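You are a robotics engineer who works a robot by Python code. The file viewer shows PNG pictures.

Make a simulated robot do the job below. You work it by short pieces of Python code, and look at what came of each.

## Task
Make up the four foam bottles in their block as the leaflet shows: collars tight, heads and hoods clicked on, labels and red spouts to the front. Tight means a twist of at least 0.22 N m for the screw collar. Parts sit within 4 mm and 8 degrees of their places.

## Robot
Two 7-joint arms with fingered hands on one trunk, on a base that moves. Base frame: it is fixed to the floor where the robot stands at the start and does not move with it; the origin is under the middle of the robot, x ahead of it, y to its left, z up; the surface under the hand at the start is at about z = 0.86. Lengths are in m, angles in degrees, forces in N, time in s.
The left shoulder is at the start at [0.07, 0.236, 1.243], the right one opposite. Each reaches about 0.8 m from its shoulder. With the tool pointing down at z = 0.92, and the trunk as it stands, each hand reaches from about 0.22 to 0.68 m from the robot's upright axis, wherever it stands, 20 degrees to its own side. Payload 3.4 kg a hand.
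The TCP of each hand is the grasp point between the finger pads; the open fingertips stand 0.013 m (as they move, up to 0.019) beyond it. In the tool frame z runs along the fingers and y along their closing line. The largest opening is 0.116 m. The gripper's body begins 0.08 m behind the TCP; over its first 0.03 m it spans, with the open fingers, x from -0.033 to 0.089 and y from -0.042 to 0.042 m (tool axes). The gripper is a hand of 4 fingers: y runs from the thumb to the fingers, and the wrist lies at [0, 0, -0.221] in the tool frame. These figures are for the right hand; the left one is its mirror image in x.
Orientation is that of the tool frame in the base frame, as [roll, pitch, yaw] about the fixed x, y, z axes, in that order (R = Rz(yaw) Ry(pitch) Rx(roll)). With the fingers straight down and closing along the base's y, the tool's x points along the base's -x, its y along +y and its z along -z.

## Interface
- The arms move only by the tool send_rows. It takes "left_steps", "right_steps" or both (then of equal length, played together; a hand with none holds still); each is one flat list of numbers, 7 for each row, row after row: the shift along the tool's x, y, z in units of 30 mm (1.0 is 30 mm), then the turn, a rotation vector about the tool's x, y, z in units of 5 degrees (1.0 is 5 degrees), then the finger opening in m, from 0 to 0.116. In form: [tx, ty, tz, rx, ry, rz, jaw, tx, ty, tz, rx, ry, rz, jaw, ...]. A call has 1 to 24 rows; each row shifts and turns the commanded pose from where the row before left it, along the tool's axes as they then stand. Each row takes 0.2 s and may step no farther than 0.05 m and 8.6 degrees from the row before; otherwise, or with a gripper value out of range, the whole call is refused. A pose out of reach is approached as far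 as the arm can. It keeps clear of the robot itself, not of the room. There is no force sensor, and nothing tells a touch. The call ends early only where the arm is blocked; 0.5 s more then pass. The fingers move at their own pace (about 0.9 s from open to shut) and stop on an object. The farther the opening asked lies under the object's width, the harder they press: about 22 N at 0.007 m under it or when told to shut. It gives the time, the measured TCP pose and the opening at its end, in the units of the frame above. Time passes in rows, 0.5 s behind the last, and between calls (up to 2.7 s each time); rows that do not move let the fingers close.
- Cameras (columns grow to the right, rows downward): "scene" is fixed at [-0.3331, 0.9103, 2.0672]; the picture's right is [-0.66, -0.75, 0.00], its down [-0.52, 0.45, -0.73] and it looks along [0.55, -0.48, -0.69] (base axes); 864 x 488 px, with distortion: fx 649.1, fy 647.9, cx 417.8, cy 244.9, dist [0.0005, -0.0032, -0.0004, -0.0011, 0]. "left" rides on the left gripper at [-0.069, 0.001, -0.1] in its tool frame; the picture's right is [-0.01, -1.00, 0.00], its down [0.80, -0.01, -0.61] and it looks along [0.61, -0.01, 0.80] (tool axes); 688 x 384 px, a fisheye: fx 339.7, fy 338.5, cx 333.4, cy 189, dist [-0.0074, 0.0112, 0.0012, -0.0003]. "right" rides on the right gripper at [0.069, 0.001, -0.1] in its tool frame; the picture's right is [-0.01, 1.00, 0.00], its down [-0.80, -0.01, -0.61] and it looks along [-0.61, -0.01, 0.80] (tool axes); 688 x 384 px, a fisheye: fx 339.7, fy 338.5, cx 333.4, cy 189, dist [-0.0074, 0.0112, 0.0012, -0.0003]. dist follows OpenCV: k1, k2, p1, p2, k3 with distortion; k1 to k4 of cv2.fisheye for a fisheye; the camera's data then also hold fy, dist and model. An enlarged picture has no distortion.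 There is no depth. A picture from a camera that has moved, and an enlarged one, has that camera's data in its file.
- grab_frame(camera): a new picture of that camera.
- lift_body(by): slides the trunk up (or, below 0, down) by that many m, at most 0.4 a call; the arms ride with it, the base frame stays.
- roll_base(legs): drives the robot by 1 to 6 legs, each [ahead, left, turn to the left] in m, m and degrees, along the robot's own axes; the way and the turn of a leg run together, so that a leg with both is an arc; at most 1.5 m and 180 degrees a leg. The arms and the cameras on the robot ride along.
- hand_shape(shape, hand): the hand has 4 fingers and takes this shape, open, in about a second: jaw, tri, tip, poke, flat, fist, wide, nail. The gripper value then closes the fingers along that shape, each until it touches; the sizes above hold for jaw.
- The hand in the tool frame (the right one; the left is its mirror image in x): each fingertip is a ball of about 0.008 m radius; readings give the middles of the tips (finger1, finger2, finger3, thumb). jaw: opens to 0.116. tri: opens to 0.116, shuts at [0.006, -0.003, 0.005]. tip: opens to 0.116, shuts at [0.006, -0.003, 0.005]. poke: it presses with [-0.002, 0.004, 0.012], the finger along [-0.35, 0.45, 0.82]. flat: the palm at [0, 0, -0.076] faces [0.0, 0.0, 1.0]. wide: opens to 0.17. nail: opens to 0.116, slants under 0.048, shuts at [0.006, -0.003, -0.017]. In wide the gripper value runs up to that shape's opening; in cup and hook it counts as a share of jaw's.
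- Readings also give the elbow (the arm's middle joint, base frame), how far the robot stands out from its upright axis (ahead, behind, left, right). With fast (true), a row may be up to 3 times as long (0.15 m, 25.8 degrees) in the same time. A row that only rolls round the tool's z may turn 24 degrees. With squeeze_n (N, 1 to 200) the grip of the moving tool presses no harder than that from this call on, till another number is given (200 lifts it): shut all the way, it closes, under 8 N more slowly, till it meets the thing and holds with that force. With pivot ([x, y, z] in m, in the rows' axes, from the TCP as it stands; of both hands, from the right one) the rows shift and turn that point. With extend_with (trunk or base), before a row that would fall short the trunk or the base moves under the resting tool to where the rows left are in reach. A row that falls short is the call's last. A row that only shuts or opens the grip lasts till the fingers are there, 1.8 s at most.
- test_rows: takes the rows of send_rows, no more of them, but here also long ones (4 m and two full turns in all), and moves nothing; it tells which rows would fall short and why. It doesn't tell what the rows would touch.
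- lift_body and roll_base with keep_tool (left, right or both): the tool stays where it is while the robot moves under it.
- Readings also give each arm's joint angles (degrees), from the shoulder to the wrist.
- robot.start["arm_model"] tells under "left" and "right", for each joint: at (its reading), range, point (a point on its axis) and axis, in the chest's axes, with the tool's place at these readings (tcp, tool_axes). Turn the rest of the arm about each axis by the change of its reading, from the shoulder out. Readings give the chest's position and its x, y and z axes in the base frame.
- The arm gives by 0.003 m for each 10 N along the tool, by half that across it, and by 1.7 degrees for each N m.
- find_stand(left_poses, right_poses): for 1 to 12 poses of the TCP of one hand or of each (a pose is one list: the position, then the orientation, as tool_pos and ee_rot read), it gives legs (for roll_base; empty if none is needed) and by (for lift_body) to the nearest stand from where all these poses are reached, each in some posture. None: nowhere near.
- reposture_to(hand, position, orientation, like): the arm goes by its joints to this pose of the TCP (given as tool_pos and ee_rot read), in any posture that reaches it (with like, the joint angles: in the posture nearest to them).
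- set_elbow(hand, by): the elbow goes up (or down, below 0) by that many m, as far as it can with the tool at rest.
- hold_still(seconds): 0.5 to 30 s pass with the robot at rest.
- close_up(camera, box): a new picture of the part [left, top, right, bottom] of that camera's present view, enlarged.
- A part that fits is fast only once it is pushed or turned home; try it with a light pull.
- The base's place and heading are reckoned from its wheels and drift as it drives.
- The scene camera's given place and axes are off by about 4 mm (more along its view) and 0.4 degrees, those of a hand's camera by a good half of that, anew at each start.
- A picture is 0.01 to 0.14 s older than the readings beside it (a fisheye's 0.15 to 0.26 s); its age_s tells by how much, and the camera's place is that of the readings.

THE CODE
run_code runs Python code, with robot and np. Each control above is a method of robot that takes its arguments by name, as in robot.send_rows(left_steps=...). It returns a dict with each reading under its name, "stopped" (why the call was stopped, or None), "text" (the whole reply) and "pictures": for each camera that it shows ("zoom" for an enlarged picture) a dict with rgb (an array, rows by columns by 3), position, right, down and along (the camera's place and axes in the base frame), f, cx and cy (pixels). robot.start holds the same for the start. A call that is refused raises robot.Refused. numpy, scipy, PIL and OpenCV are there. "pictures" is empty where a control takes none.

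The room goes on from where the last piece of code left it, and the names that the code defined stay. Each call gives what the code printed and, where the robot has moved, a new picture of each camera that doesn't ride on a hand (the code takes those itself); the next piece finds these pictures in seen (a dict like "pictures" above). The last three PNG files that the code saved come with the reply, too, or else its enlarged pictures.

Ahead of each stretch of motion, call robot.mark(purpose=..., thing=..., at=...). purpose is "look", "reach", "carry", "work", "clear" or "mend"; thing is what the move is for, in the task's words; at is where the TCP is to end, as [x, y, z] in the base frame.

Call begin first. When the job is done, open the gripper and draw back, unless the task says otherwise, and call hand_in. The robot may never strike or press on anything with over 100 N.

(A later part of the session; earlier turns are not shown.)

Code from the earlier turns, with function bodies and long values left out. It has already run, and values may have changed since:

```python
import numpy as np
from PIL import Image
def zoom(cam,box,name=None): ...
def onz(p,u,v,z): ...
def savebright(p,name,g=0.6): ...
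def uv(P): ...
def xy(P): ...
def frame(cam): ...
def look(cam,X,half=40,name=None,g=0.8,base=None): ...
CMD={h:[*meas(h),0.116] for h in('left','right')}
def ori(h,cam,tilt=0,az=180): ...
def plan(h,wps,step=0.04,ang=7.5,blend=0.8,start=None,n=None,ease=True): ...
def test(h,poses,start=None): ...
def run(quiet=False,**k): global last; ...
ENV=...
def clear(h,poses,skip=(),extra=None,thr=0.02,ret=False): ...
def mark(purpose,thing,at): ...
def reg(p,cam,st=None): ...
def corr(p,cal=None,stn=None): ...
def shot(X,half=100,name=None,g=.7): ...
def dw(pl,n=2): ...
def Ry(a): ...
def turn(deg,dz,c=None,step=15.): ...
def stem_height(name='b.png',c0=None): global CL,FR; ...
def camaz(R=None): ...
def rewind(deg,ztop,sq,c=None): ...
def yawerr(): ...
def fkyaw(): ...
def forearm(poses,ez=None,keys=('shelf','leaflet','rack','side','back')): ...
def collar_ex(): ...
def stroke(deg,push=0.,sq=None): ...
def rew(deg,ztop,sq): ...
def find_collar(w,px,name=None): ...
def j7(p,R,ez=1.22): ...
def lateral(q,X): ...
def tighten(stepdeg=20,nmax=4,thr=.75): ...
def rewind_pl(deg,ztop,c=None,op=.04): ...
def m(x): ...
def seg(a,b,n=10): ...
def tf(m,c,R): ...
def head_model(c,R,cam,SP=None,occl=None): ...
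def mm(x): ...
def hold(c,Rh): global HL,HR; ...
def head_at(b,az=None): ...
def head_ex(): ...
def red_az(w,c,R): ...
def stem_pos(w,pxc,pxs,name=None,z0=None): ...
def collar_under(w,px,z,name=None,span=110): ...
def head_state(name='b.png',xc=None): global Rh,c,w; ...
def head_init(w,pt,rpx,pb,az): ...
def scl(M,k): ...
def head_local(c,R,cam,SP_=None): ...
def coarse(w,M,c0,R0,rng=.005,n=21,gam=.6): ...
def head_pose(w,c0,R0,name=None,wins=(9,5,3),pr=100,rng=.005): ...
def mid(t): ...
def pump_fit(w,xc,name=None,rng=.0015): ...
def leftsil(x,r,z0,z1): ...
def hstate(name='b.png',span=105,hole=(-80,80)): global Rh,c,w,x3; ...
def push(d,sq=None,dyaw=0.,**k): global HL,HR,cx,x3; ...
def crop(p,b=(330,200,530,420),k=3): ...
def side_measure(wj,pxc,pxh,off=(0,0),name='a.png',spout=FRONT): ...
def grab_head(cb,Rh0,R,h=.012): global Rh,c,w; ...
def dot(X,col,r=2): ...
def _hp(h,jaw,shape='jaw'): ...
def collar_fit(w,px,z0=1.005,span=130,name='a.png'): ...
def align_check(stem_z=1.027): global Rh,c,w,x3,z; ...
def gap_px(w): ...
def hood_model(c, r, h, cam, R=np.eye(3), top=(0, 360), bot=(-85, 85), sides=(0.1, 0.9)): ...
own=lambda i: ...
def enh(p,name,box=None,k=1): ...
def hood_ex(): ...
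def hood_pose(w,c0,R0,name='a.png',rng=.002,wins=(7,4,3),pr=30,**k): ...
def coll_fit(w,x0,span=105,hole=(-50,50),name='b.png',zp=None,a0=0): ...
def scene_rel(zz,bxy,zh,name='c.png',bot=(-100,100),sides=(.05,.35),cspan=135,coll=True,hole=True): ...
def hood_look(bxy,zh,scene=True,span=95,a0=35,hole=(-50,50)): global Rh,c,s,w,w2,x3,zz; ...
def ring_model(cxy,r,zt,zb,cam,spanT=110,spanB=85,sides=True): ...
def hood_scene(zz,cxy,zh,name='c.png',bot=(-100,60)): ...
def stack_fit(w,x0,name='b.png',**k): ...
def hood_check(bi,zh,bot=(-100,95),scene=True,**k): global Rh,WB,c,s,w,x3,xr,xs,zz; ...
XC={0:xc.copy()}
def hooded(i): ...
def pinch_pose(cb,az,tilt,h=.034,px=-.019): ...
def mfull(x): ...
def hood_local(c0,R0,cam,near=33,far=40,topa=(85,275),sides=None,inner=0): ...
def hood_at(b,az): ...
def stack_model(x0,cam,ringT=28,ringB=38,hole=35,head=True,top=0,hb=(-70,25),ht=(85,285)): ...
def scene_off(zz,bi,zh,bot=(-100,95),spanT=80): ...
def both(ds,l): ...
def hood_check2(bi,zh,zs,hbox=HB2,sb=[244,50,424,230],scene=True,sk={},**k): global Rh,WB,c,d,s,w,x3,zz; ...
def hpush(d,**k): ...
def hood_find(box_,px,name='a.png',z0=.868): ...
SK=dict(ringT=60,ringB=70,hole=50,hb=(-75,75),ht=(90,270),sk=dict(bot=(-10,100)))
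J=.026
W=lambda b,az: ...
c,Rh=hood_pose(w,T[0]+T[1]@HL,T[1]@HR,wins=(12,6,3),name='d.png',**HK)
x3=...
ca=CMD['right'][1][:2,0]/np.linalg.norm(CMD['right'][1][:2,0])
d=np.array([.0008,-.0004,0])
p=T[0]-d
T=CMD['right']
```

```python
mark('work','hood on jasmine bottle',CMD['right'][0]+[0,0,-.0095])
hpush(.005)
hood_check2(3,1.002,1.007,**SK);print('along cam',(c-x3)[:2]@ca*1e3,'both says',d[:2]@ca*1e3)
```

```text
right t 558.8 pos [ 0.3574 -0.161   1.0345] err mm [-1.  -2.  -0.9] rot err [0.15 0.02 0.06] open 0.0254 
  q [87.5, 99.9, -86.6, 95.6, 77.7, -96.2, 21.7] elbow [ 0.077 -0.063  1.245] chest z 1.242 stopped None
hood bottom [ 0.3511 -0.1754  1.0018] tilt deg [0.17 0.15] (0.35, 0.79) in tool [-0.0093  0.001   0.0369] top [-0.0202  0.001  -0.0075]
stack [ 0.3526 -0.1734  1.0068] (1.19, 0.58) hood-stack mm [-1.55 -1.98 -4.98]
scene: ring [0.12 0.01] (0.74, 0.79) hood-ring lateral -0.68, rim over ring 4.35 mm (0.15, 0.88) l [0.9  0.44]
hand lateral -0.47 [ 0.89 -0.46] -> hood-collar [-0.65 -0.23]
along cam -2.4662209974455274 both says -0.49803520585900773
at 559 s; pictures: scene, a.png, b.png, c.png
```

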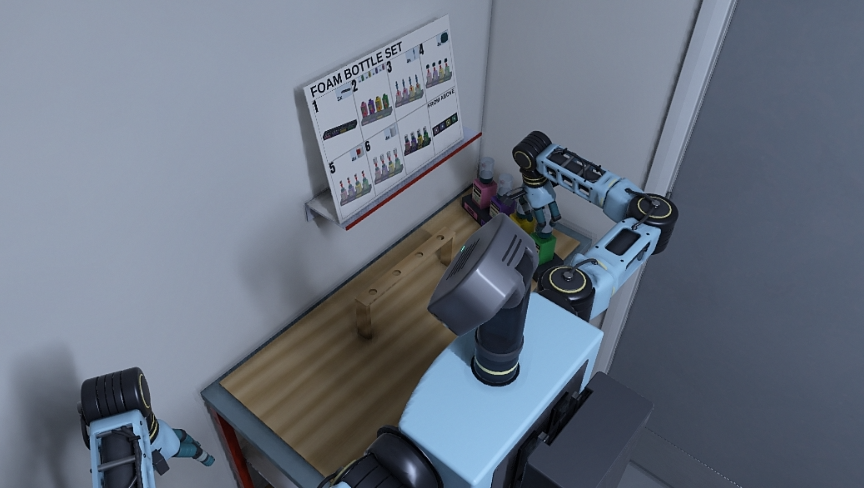

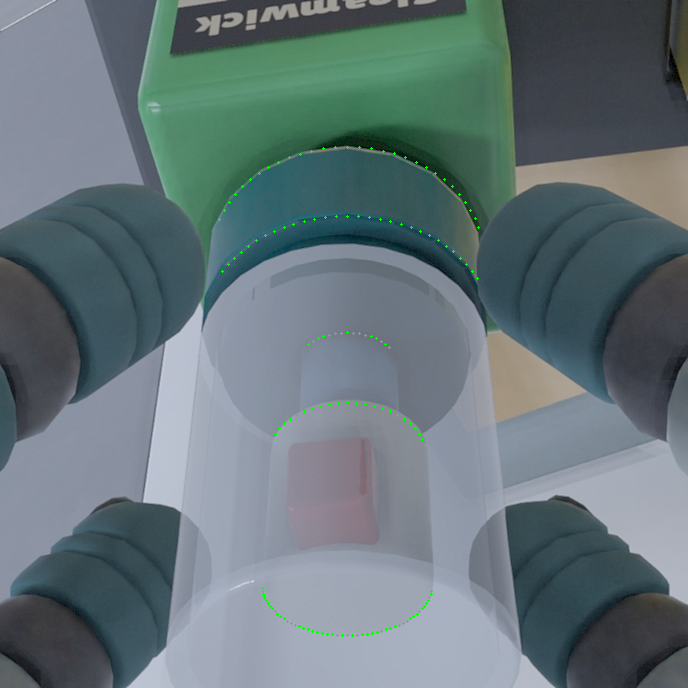

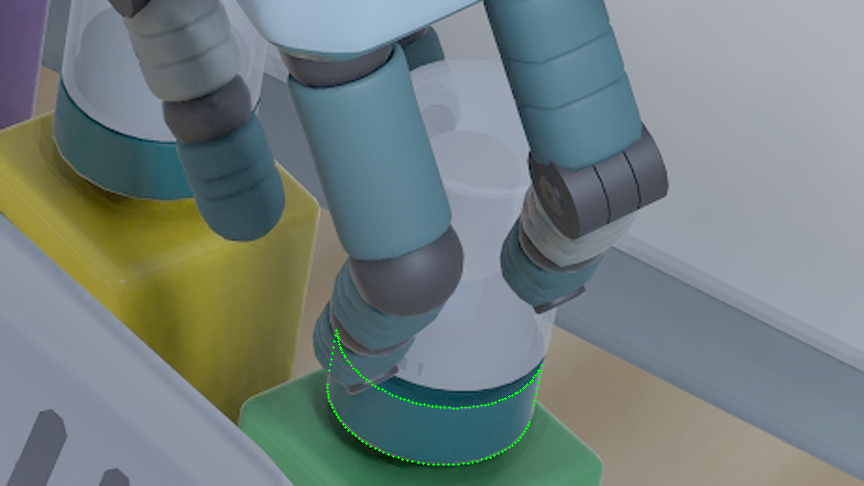

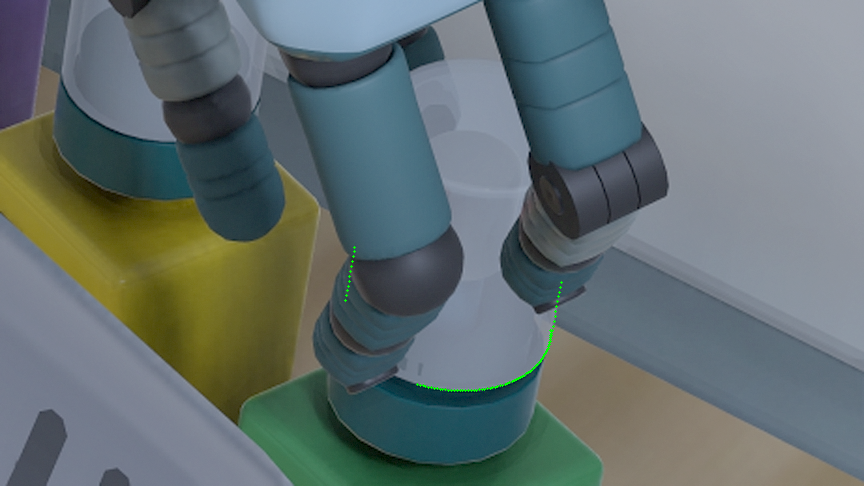

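```python
T=CMD['right'];dd=np.array([.0002,.0003,0])
run(right=dw([(T[0]+dd*min(1,(i+1)/2)+[0,0,-.0026*(i+1)],T[1],J) for i in range(4)],2))
hood_check2(3,.998,1.002,**SK);print('along cam',(c-x3)[:2]@ca*1e3,'both says',d[:2]@ca*1e3)
```

```text
right t 560.1 pos [ 0.3577 -0.1582  1.0304] err mm [-0.9  0.5  5.4] rot err [-0.6   0.08  0.03] open 0.0256 
  q [86.8, 99.7, -87.1, 95.9, 77.3, -95.1, 22.3] elbow [ 0.081 -0.061  1.246] chest z 1.2419 stopped None
hood bottom [ 0.3513 -0.1753  0.9924] tilt deg [0.2  0.26] (0.24, 0.81) in tool [-0.0097  0.0011  0.036 ] top [-0.0205  0.0011 -0.0084]
stack [ 0.3524 -0.1741  1.0011] (1.41, 0.52) hood-stack mm [-1.08 -1.16 -8.69]
scene: ring [ 0.74 -0.39] (1.5, 0.5) hood-ring lateral -0.21, rim over ring 0.57 mm (0.21, 0.85) l [0.9  0.44]
hand lateral -0.42 [ 0.89 -0.46] -> hood-collar [-0.35  0.24]
along cam -1.521805900721504 both says 0.058572951212158976
at 560 s; pictures: scene, a.png, b.png, c.png
```

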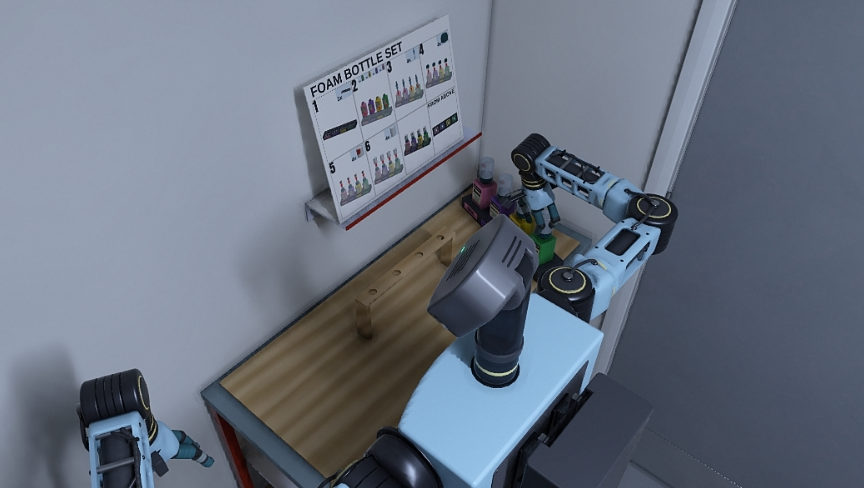

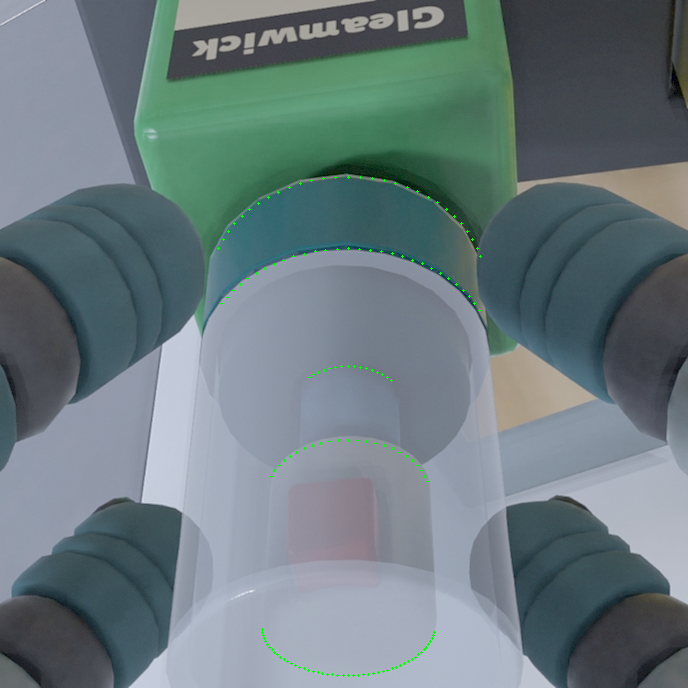

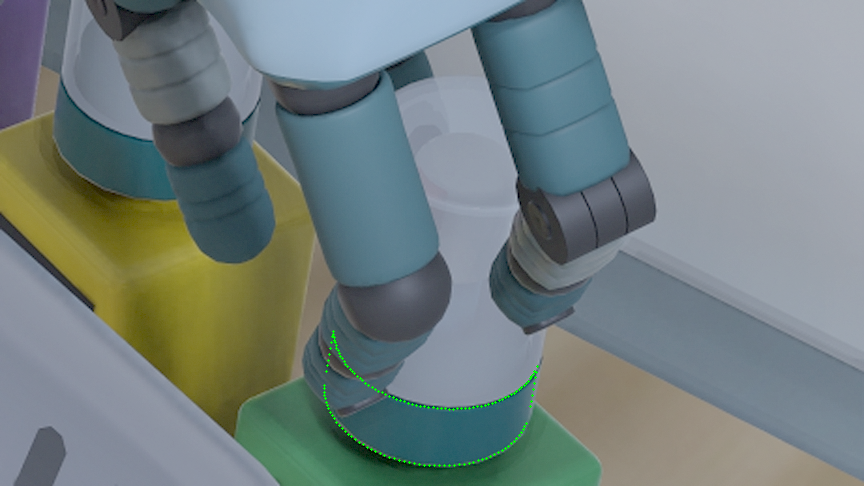

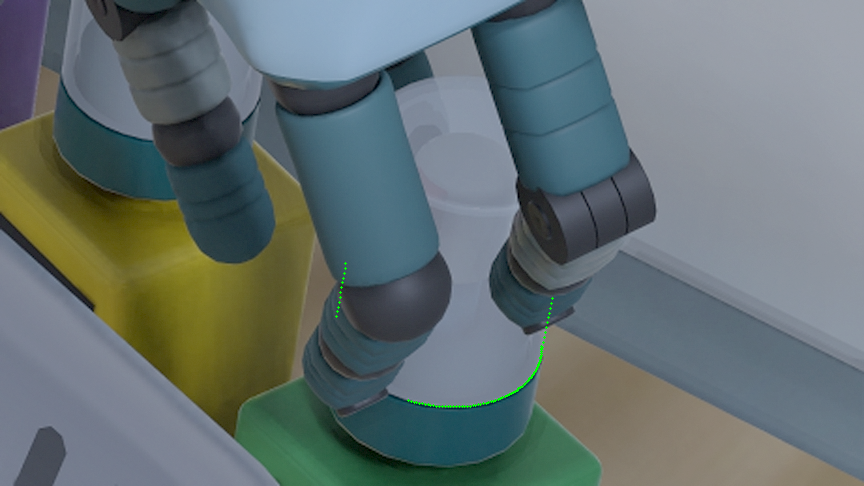

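```python
hpush(-.0105)
hood_check2(3,1.002,1.011,**SK)
```

```text
right t 561.4 pos [ 0.3575 -0.1593  1.0341] err mm [-1.1 -0.6 -1.4] rot err [0.06 0.06 0.06] open 0.0256 
  q [87.0, 99.9, -86.3, 95.7, 77.8, -96.1, 21.8] elbow [ 0.082 -0.062  1.246] chest z 1.2426 stopped None
hood bottom [ 0.3512 -0.1753  1.0023] tilt deg [1.29 2.2 ] (0.47, 0.86) in tool [-0.0097  0.001   0.0366] top [-0.0187  0.001  -0.0082]
stack [ 0.3523 -0.1741  1.0105] (1.47, 0.51) hood-stack mm [-1.15 -1.22 -8.23]
scene: ring [0.33 3.11] (1.54, 0.49) hood-ring lateral -0.29, rim over ring 0.65 mm (0.22, 0.88) l [0.9  0.44]
hand lateral -0.46 [ 0.89 -0.46] -> hood-collar [-0.41  0.19]
at 561 s; pictures: scene, a.png, b.png, c.png
```

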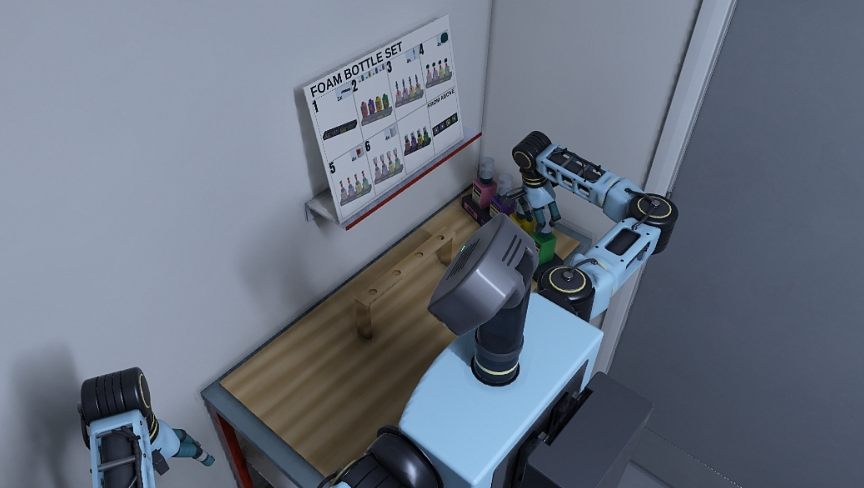

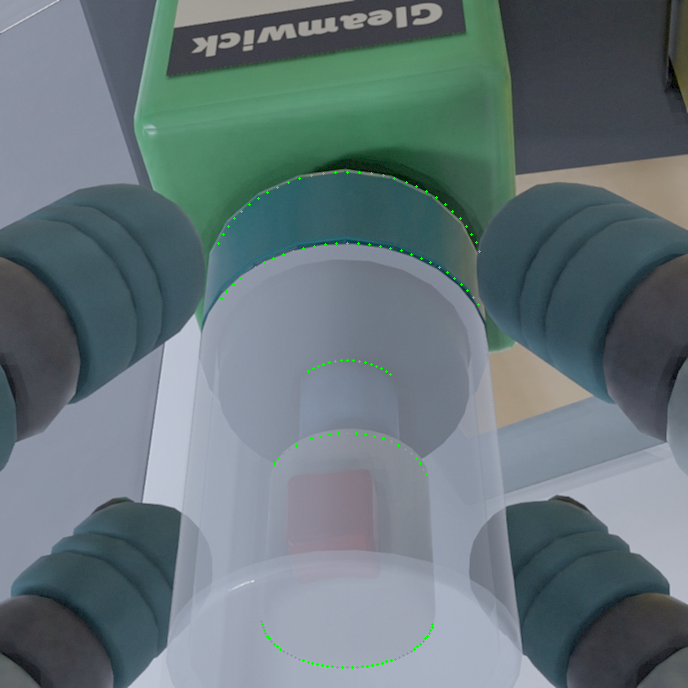

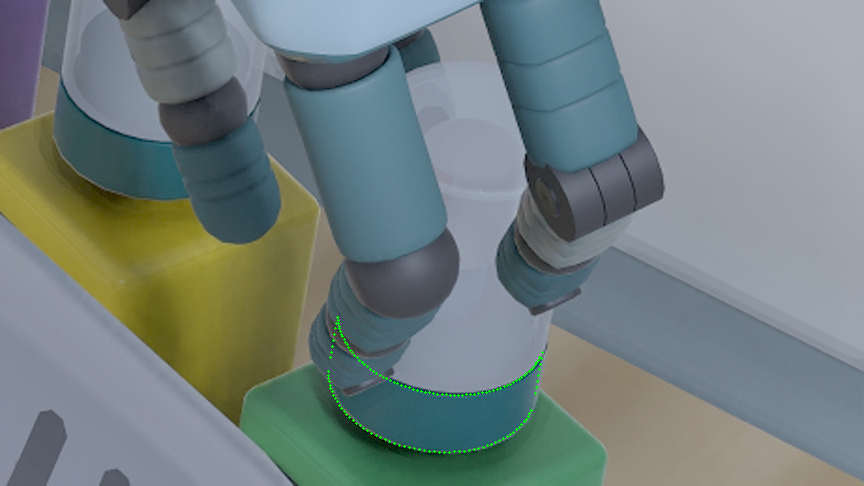

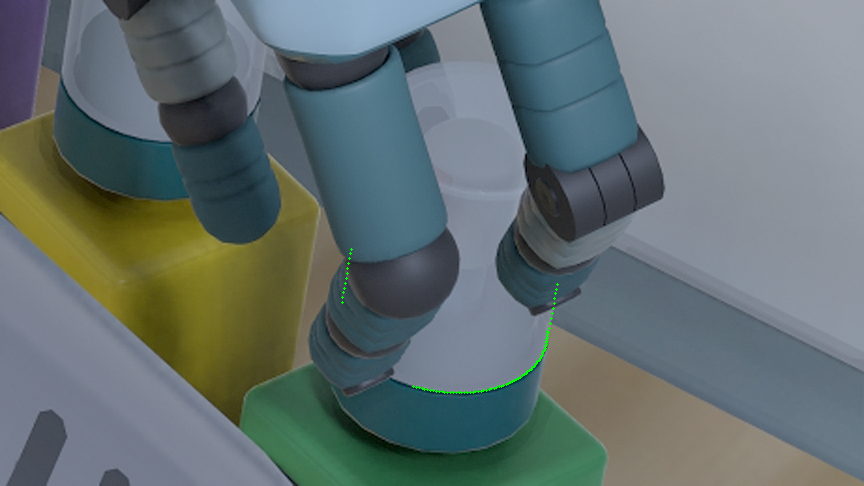

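```python
hooded(3)
T=CMD['right'];R0=T[1];p0=T[0]+[0,0,-.004]
rel=[(T[0]+[0,0,-.0025],R0,J),(p0,R0,J),(p0,R0,.052)]
Rf=ori('right',72,22,72);pf=np.array([.445,.11,1.085])
pl=plan('right',[(p0+[.003,.008,.038],R0,.052,.02),([.385,-.08,1.095],ori('right',66,16,66),.07),(pf,Rf,.116)],start=rel[-1],step=.04)
clear('right',pl[1:],thr=.04);forearm(pl,ez=1.24,keys=('shelf','rack','leaflet'))
t_=test('right',rel+pl);assert t_.startswith('every'),t_
mark('clear','hood on jasmine bottle',pf)
run(right=rel,quiet=True)
run(right=dw(pl,2))
FR=frame('right');savebright(FR,'a.png',.7)
zf=shot(np.array([.47,-.215,.96]),105,'b.png',.7)
s=reg(frame('scene'),'scene');zz=reg(look('scene',xy([.47,-.215,.995]),85,'c.png',.7,base=corr(s)),'scene')
```

```text
clear: {'in3': (0.0321, 0, [-0.019, -0.034, 0.005]), 'top3': (0.0137, 0, [-0.019, 0.034, 0.005]), 'top2': (0.0271, 0, [0.019, 0.034, 0.005])}
forearm {'shelf': (0.102, 9), 'rack': (0.261, 0), 'leaflet': (0.071, 9)} 
 qmin [  94.   92. -258.   96.   77. -119.   23.] qmax [267. 118. -91. 113.  82. -99.  64.] end [ 267.  118. -258.  111.   82. -119.   64.]
right t 567.7 pos [0.4474 0.1081 1.0842] err mm [ 2.4 -1.9 -0.8] rot err [ 0.15  0.15 -0.08] open 0.1161 
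  q [97.9, 63.1, -90.1, 111.0, 86.1, -115.1, 63.3] elbow [ 0.247 -0.02   1.261] chest z 1.2393 stopped None
at 568 s; pictures: scene, a.png, b.png, c.png
```

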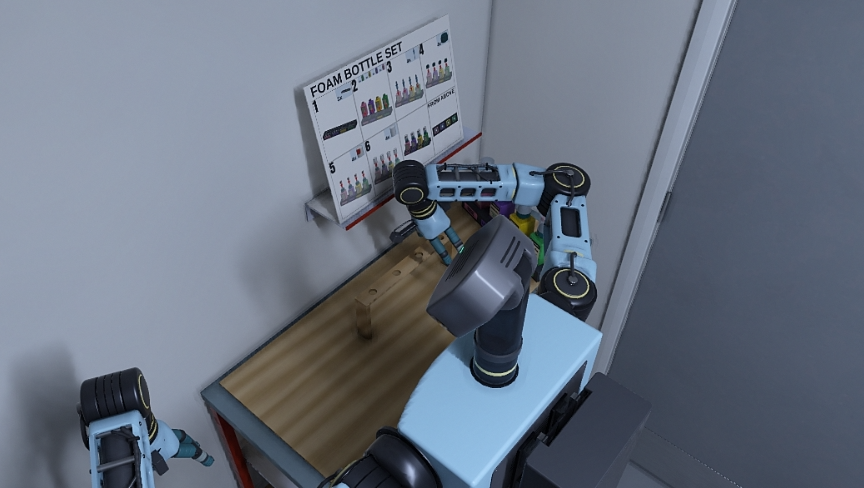

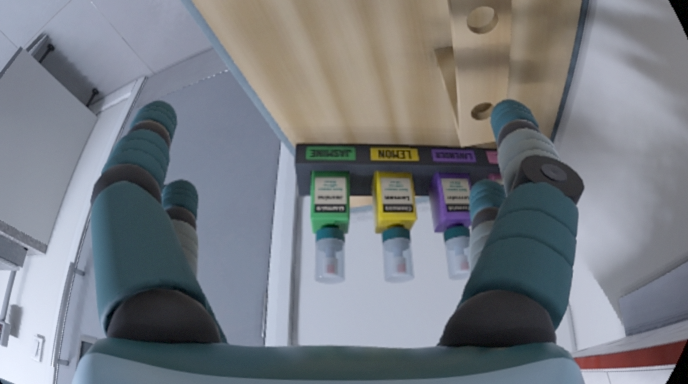

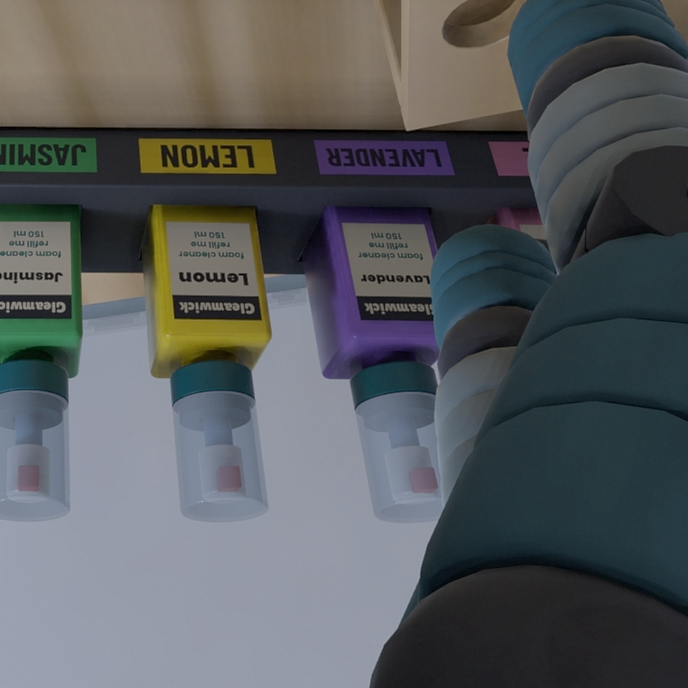

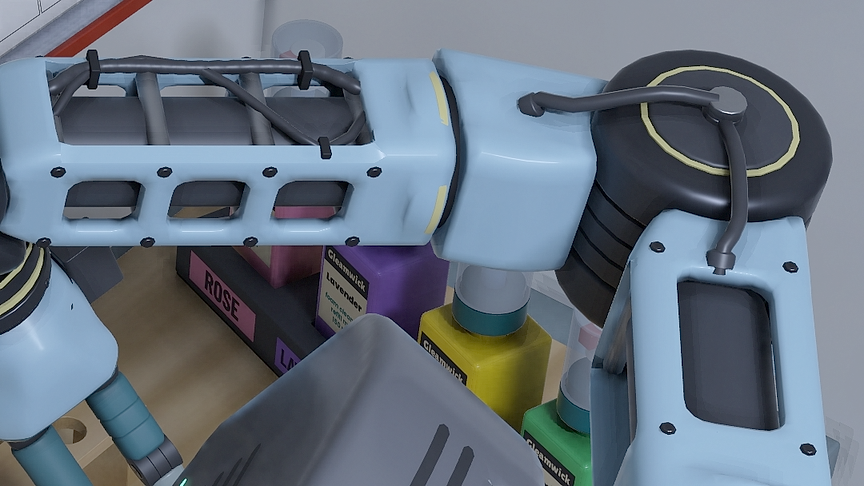

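```python
q=corr(zz);print('block corner now',uv(onz(q,177,273,.868)),'model',ENV['block'][0]+ENV['block'][2]@np.array([.176,.04,-.016]))
print('rose hood top',uv(onz(q,307,40,1.0453)),'collar axis',XC[0])
z=zoom('right',[290,120,490,300]);im=(255*(np.asarray(z['rgb'],float)/255)**.7).astype('uint8');Image.fromarray(im[::-1,::-1]).save('a.png')
z=zoom('right',[295,200,365,290]);im=(255*(np.asarray(z['rgb'],float)/255)**.7).astype('uint8');Image.fromarray(im[::-1,::-1]).save('b.png')
```

```text
block corner now [ 0.6455 -0.2353  0.868 ] model [ 0.646  -0.2344  0.868 ]
rose hood top [ 0.5868 -0.2567  1.0453] collar axis [ 0.5867 -0.2563]
at 568 s; pictures: a.png, b.png
```

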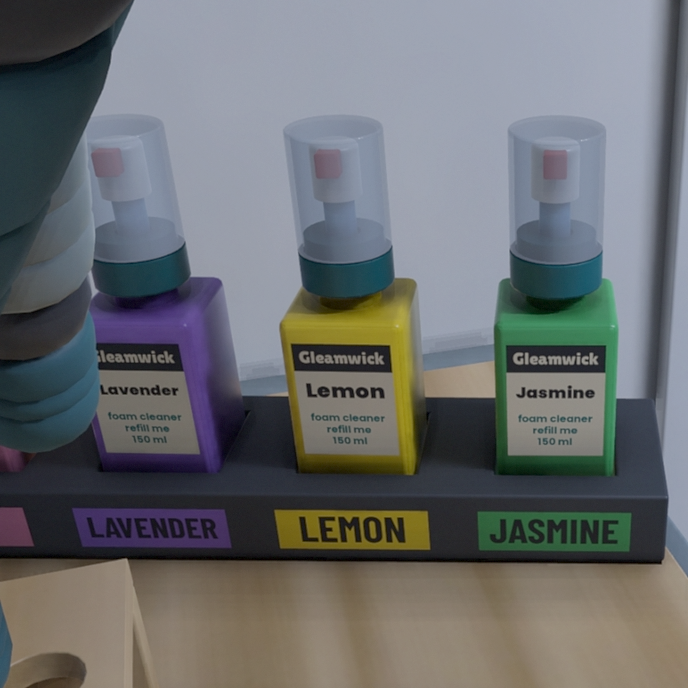

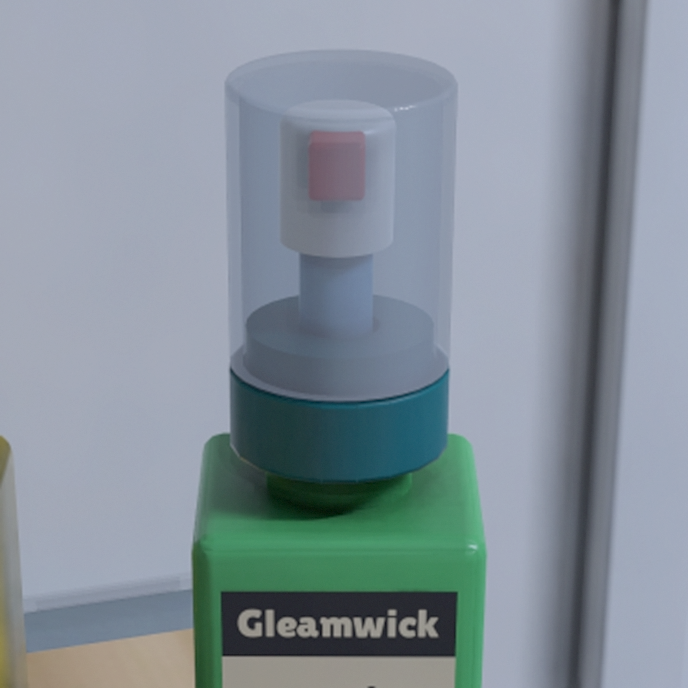

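Request:
hand_in()

```text
Handed in.
```

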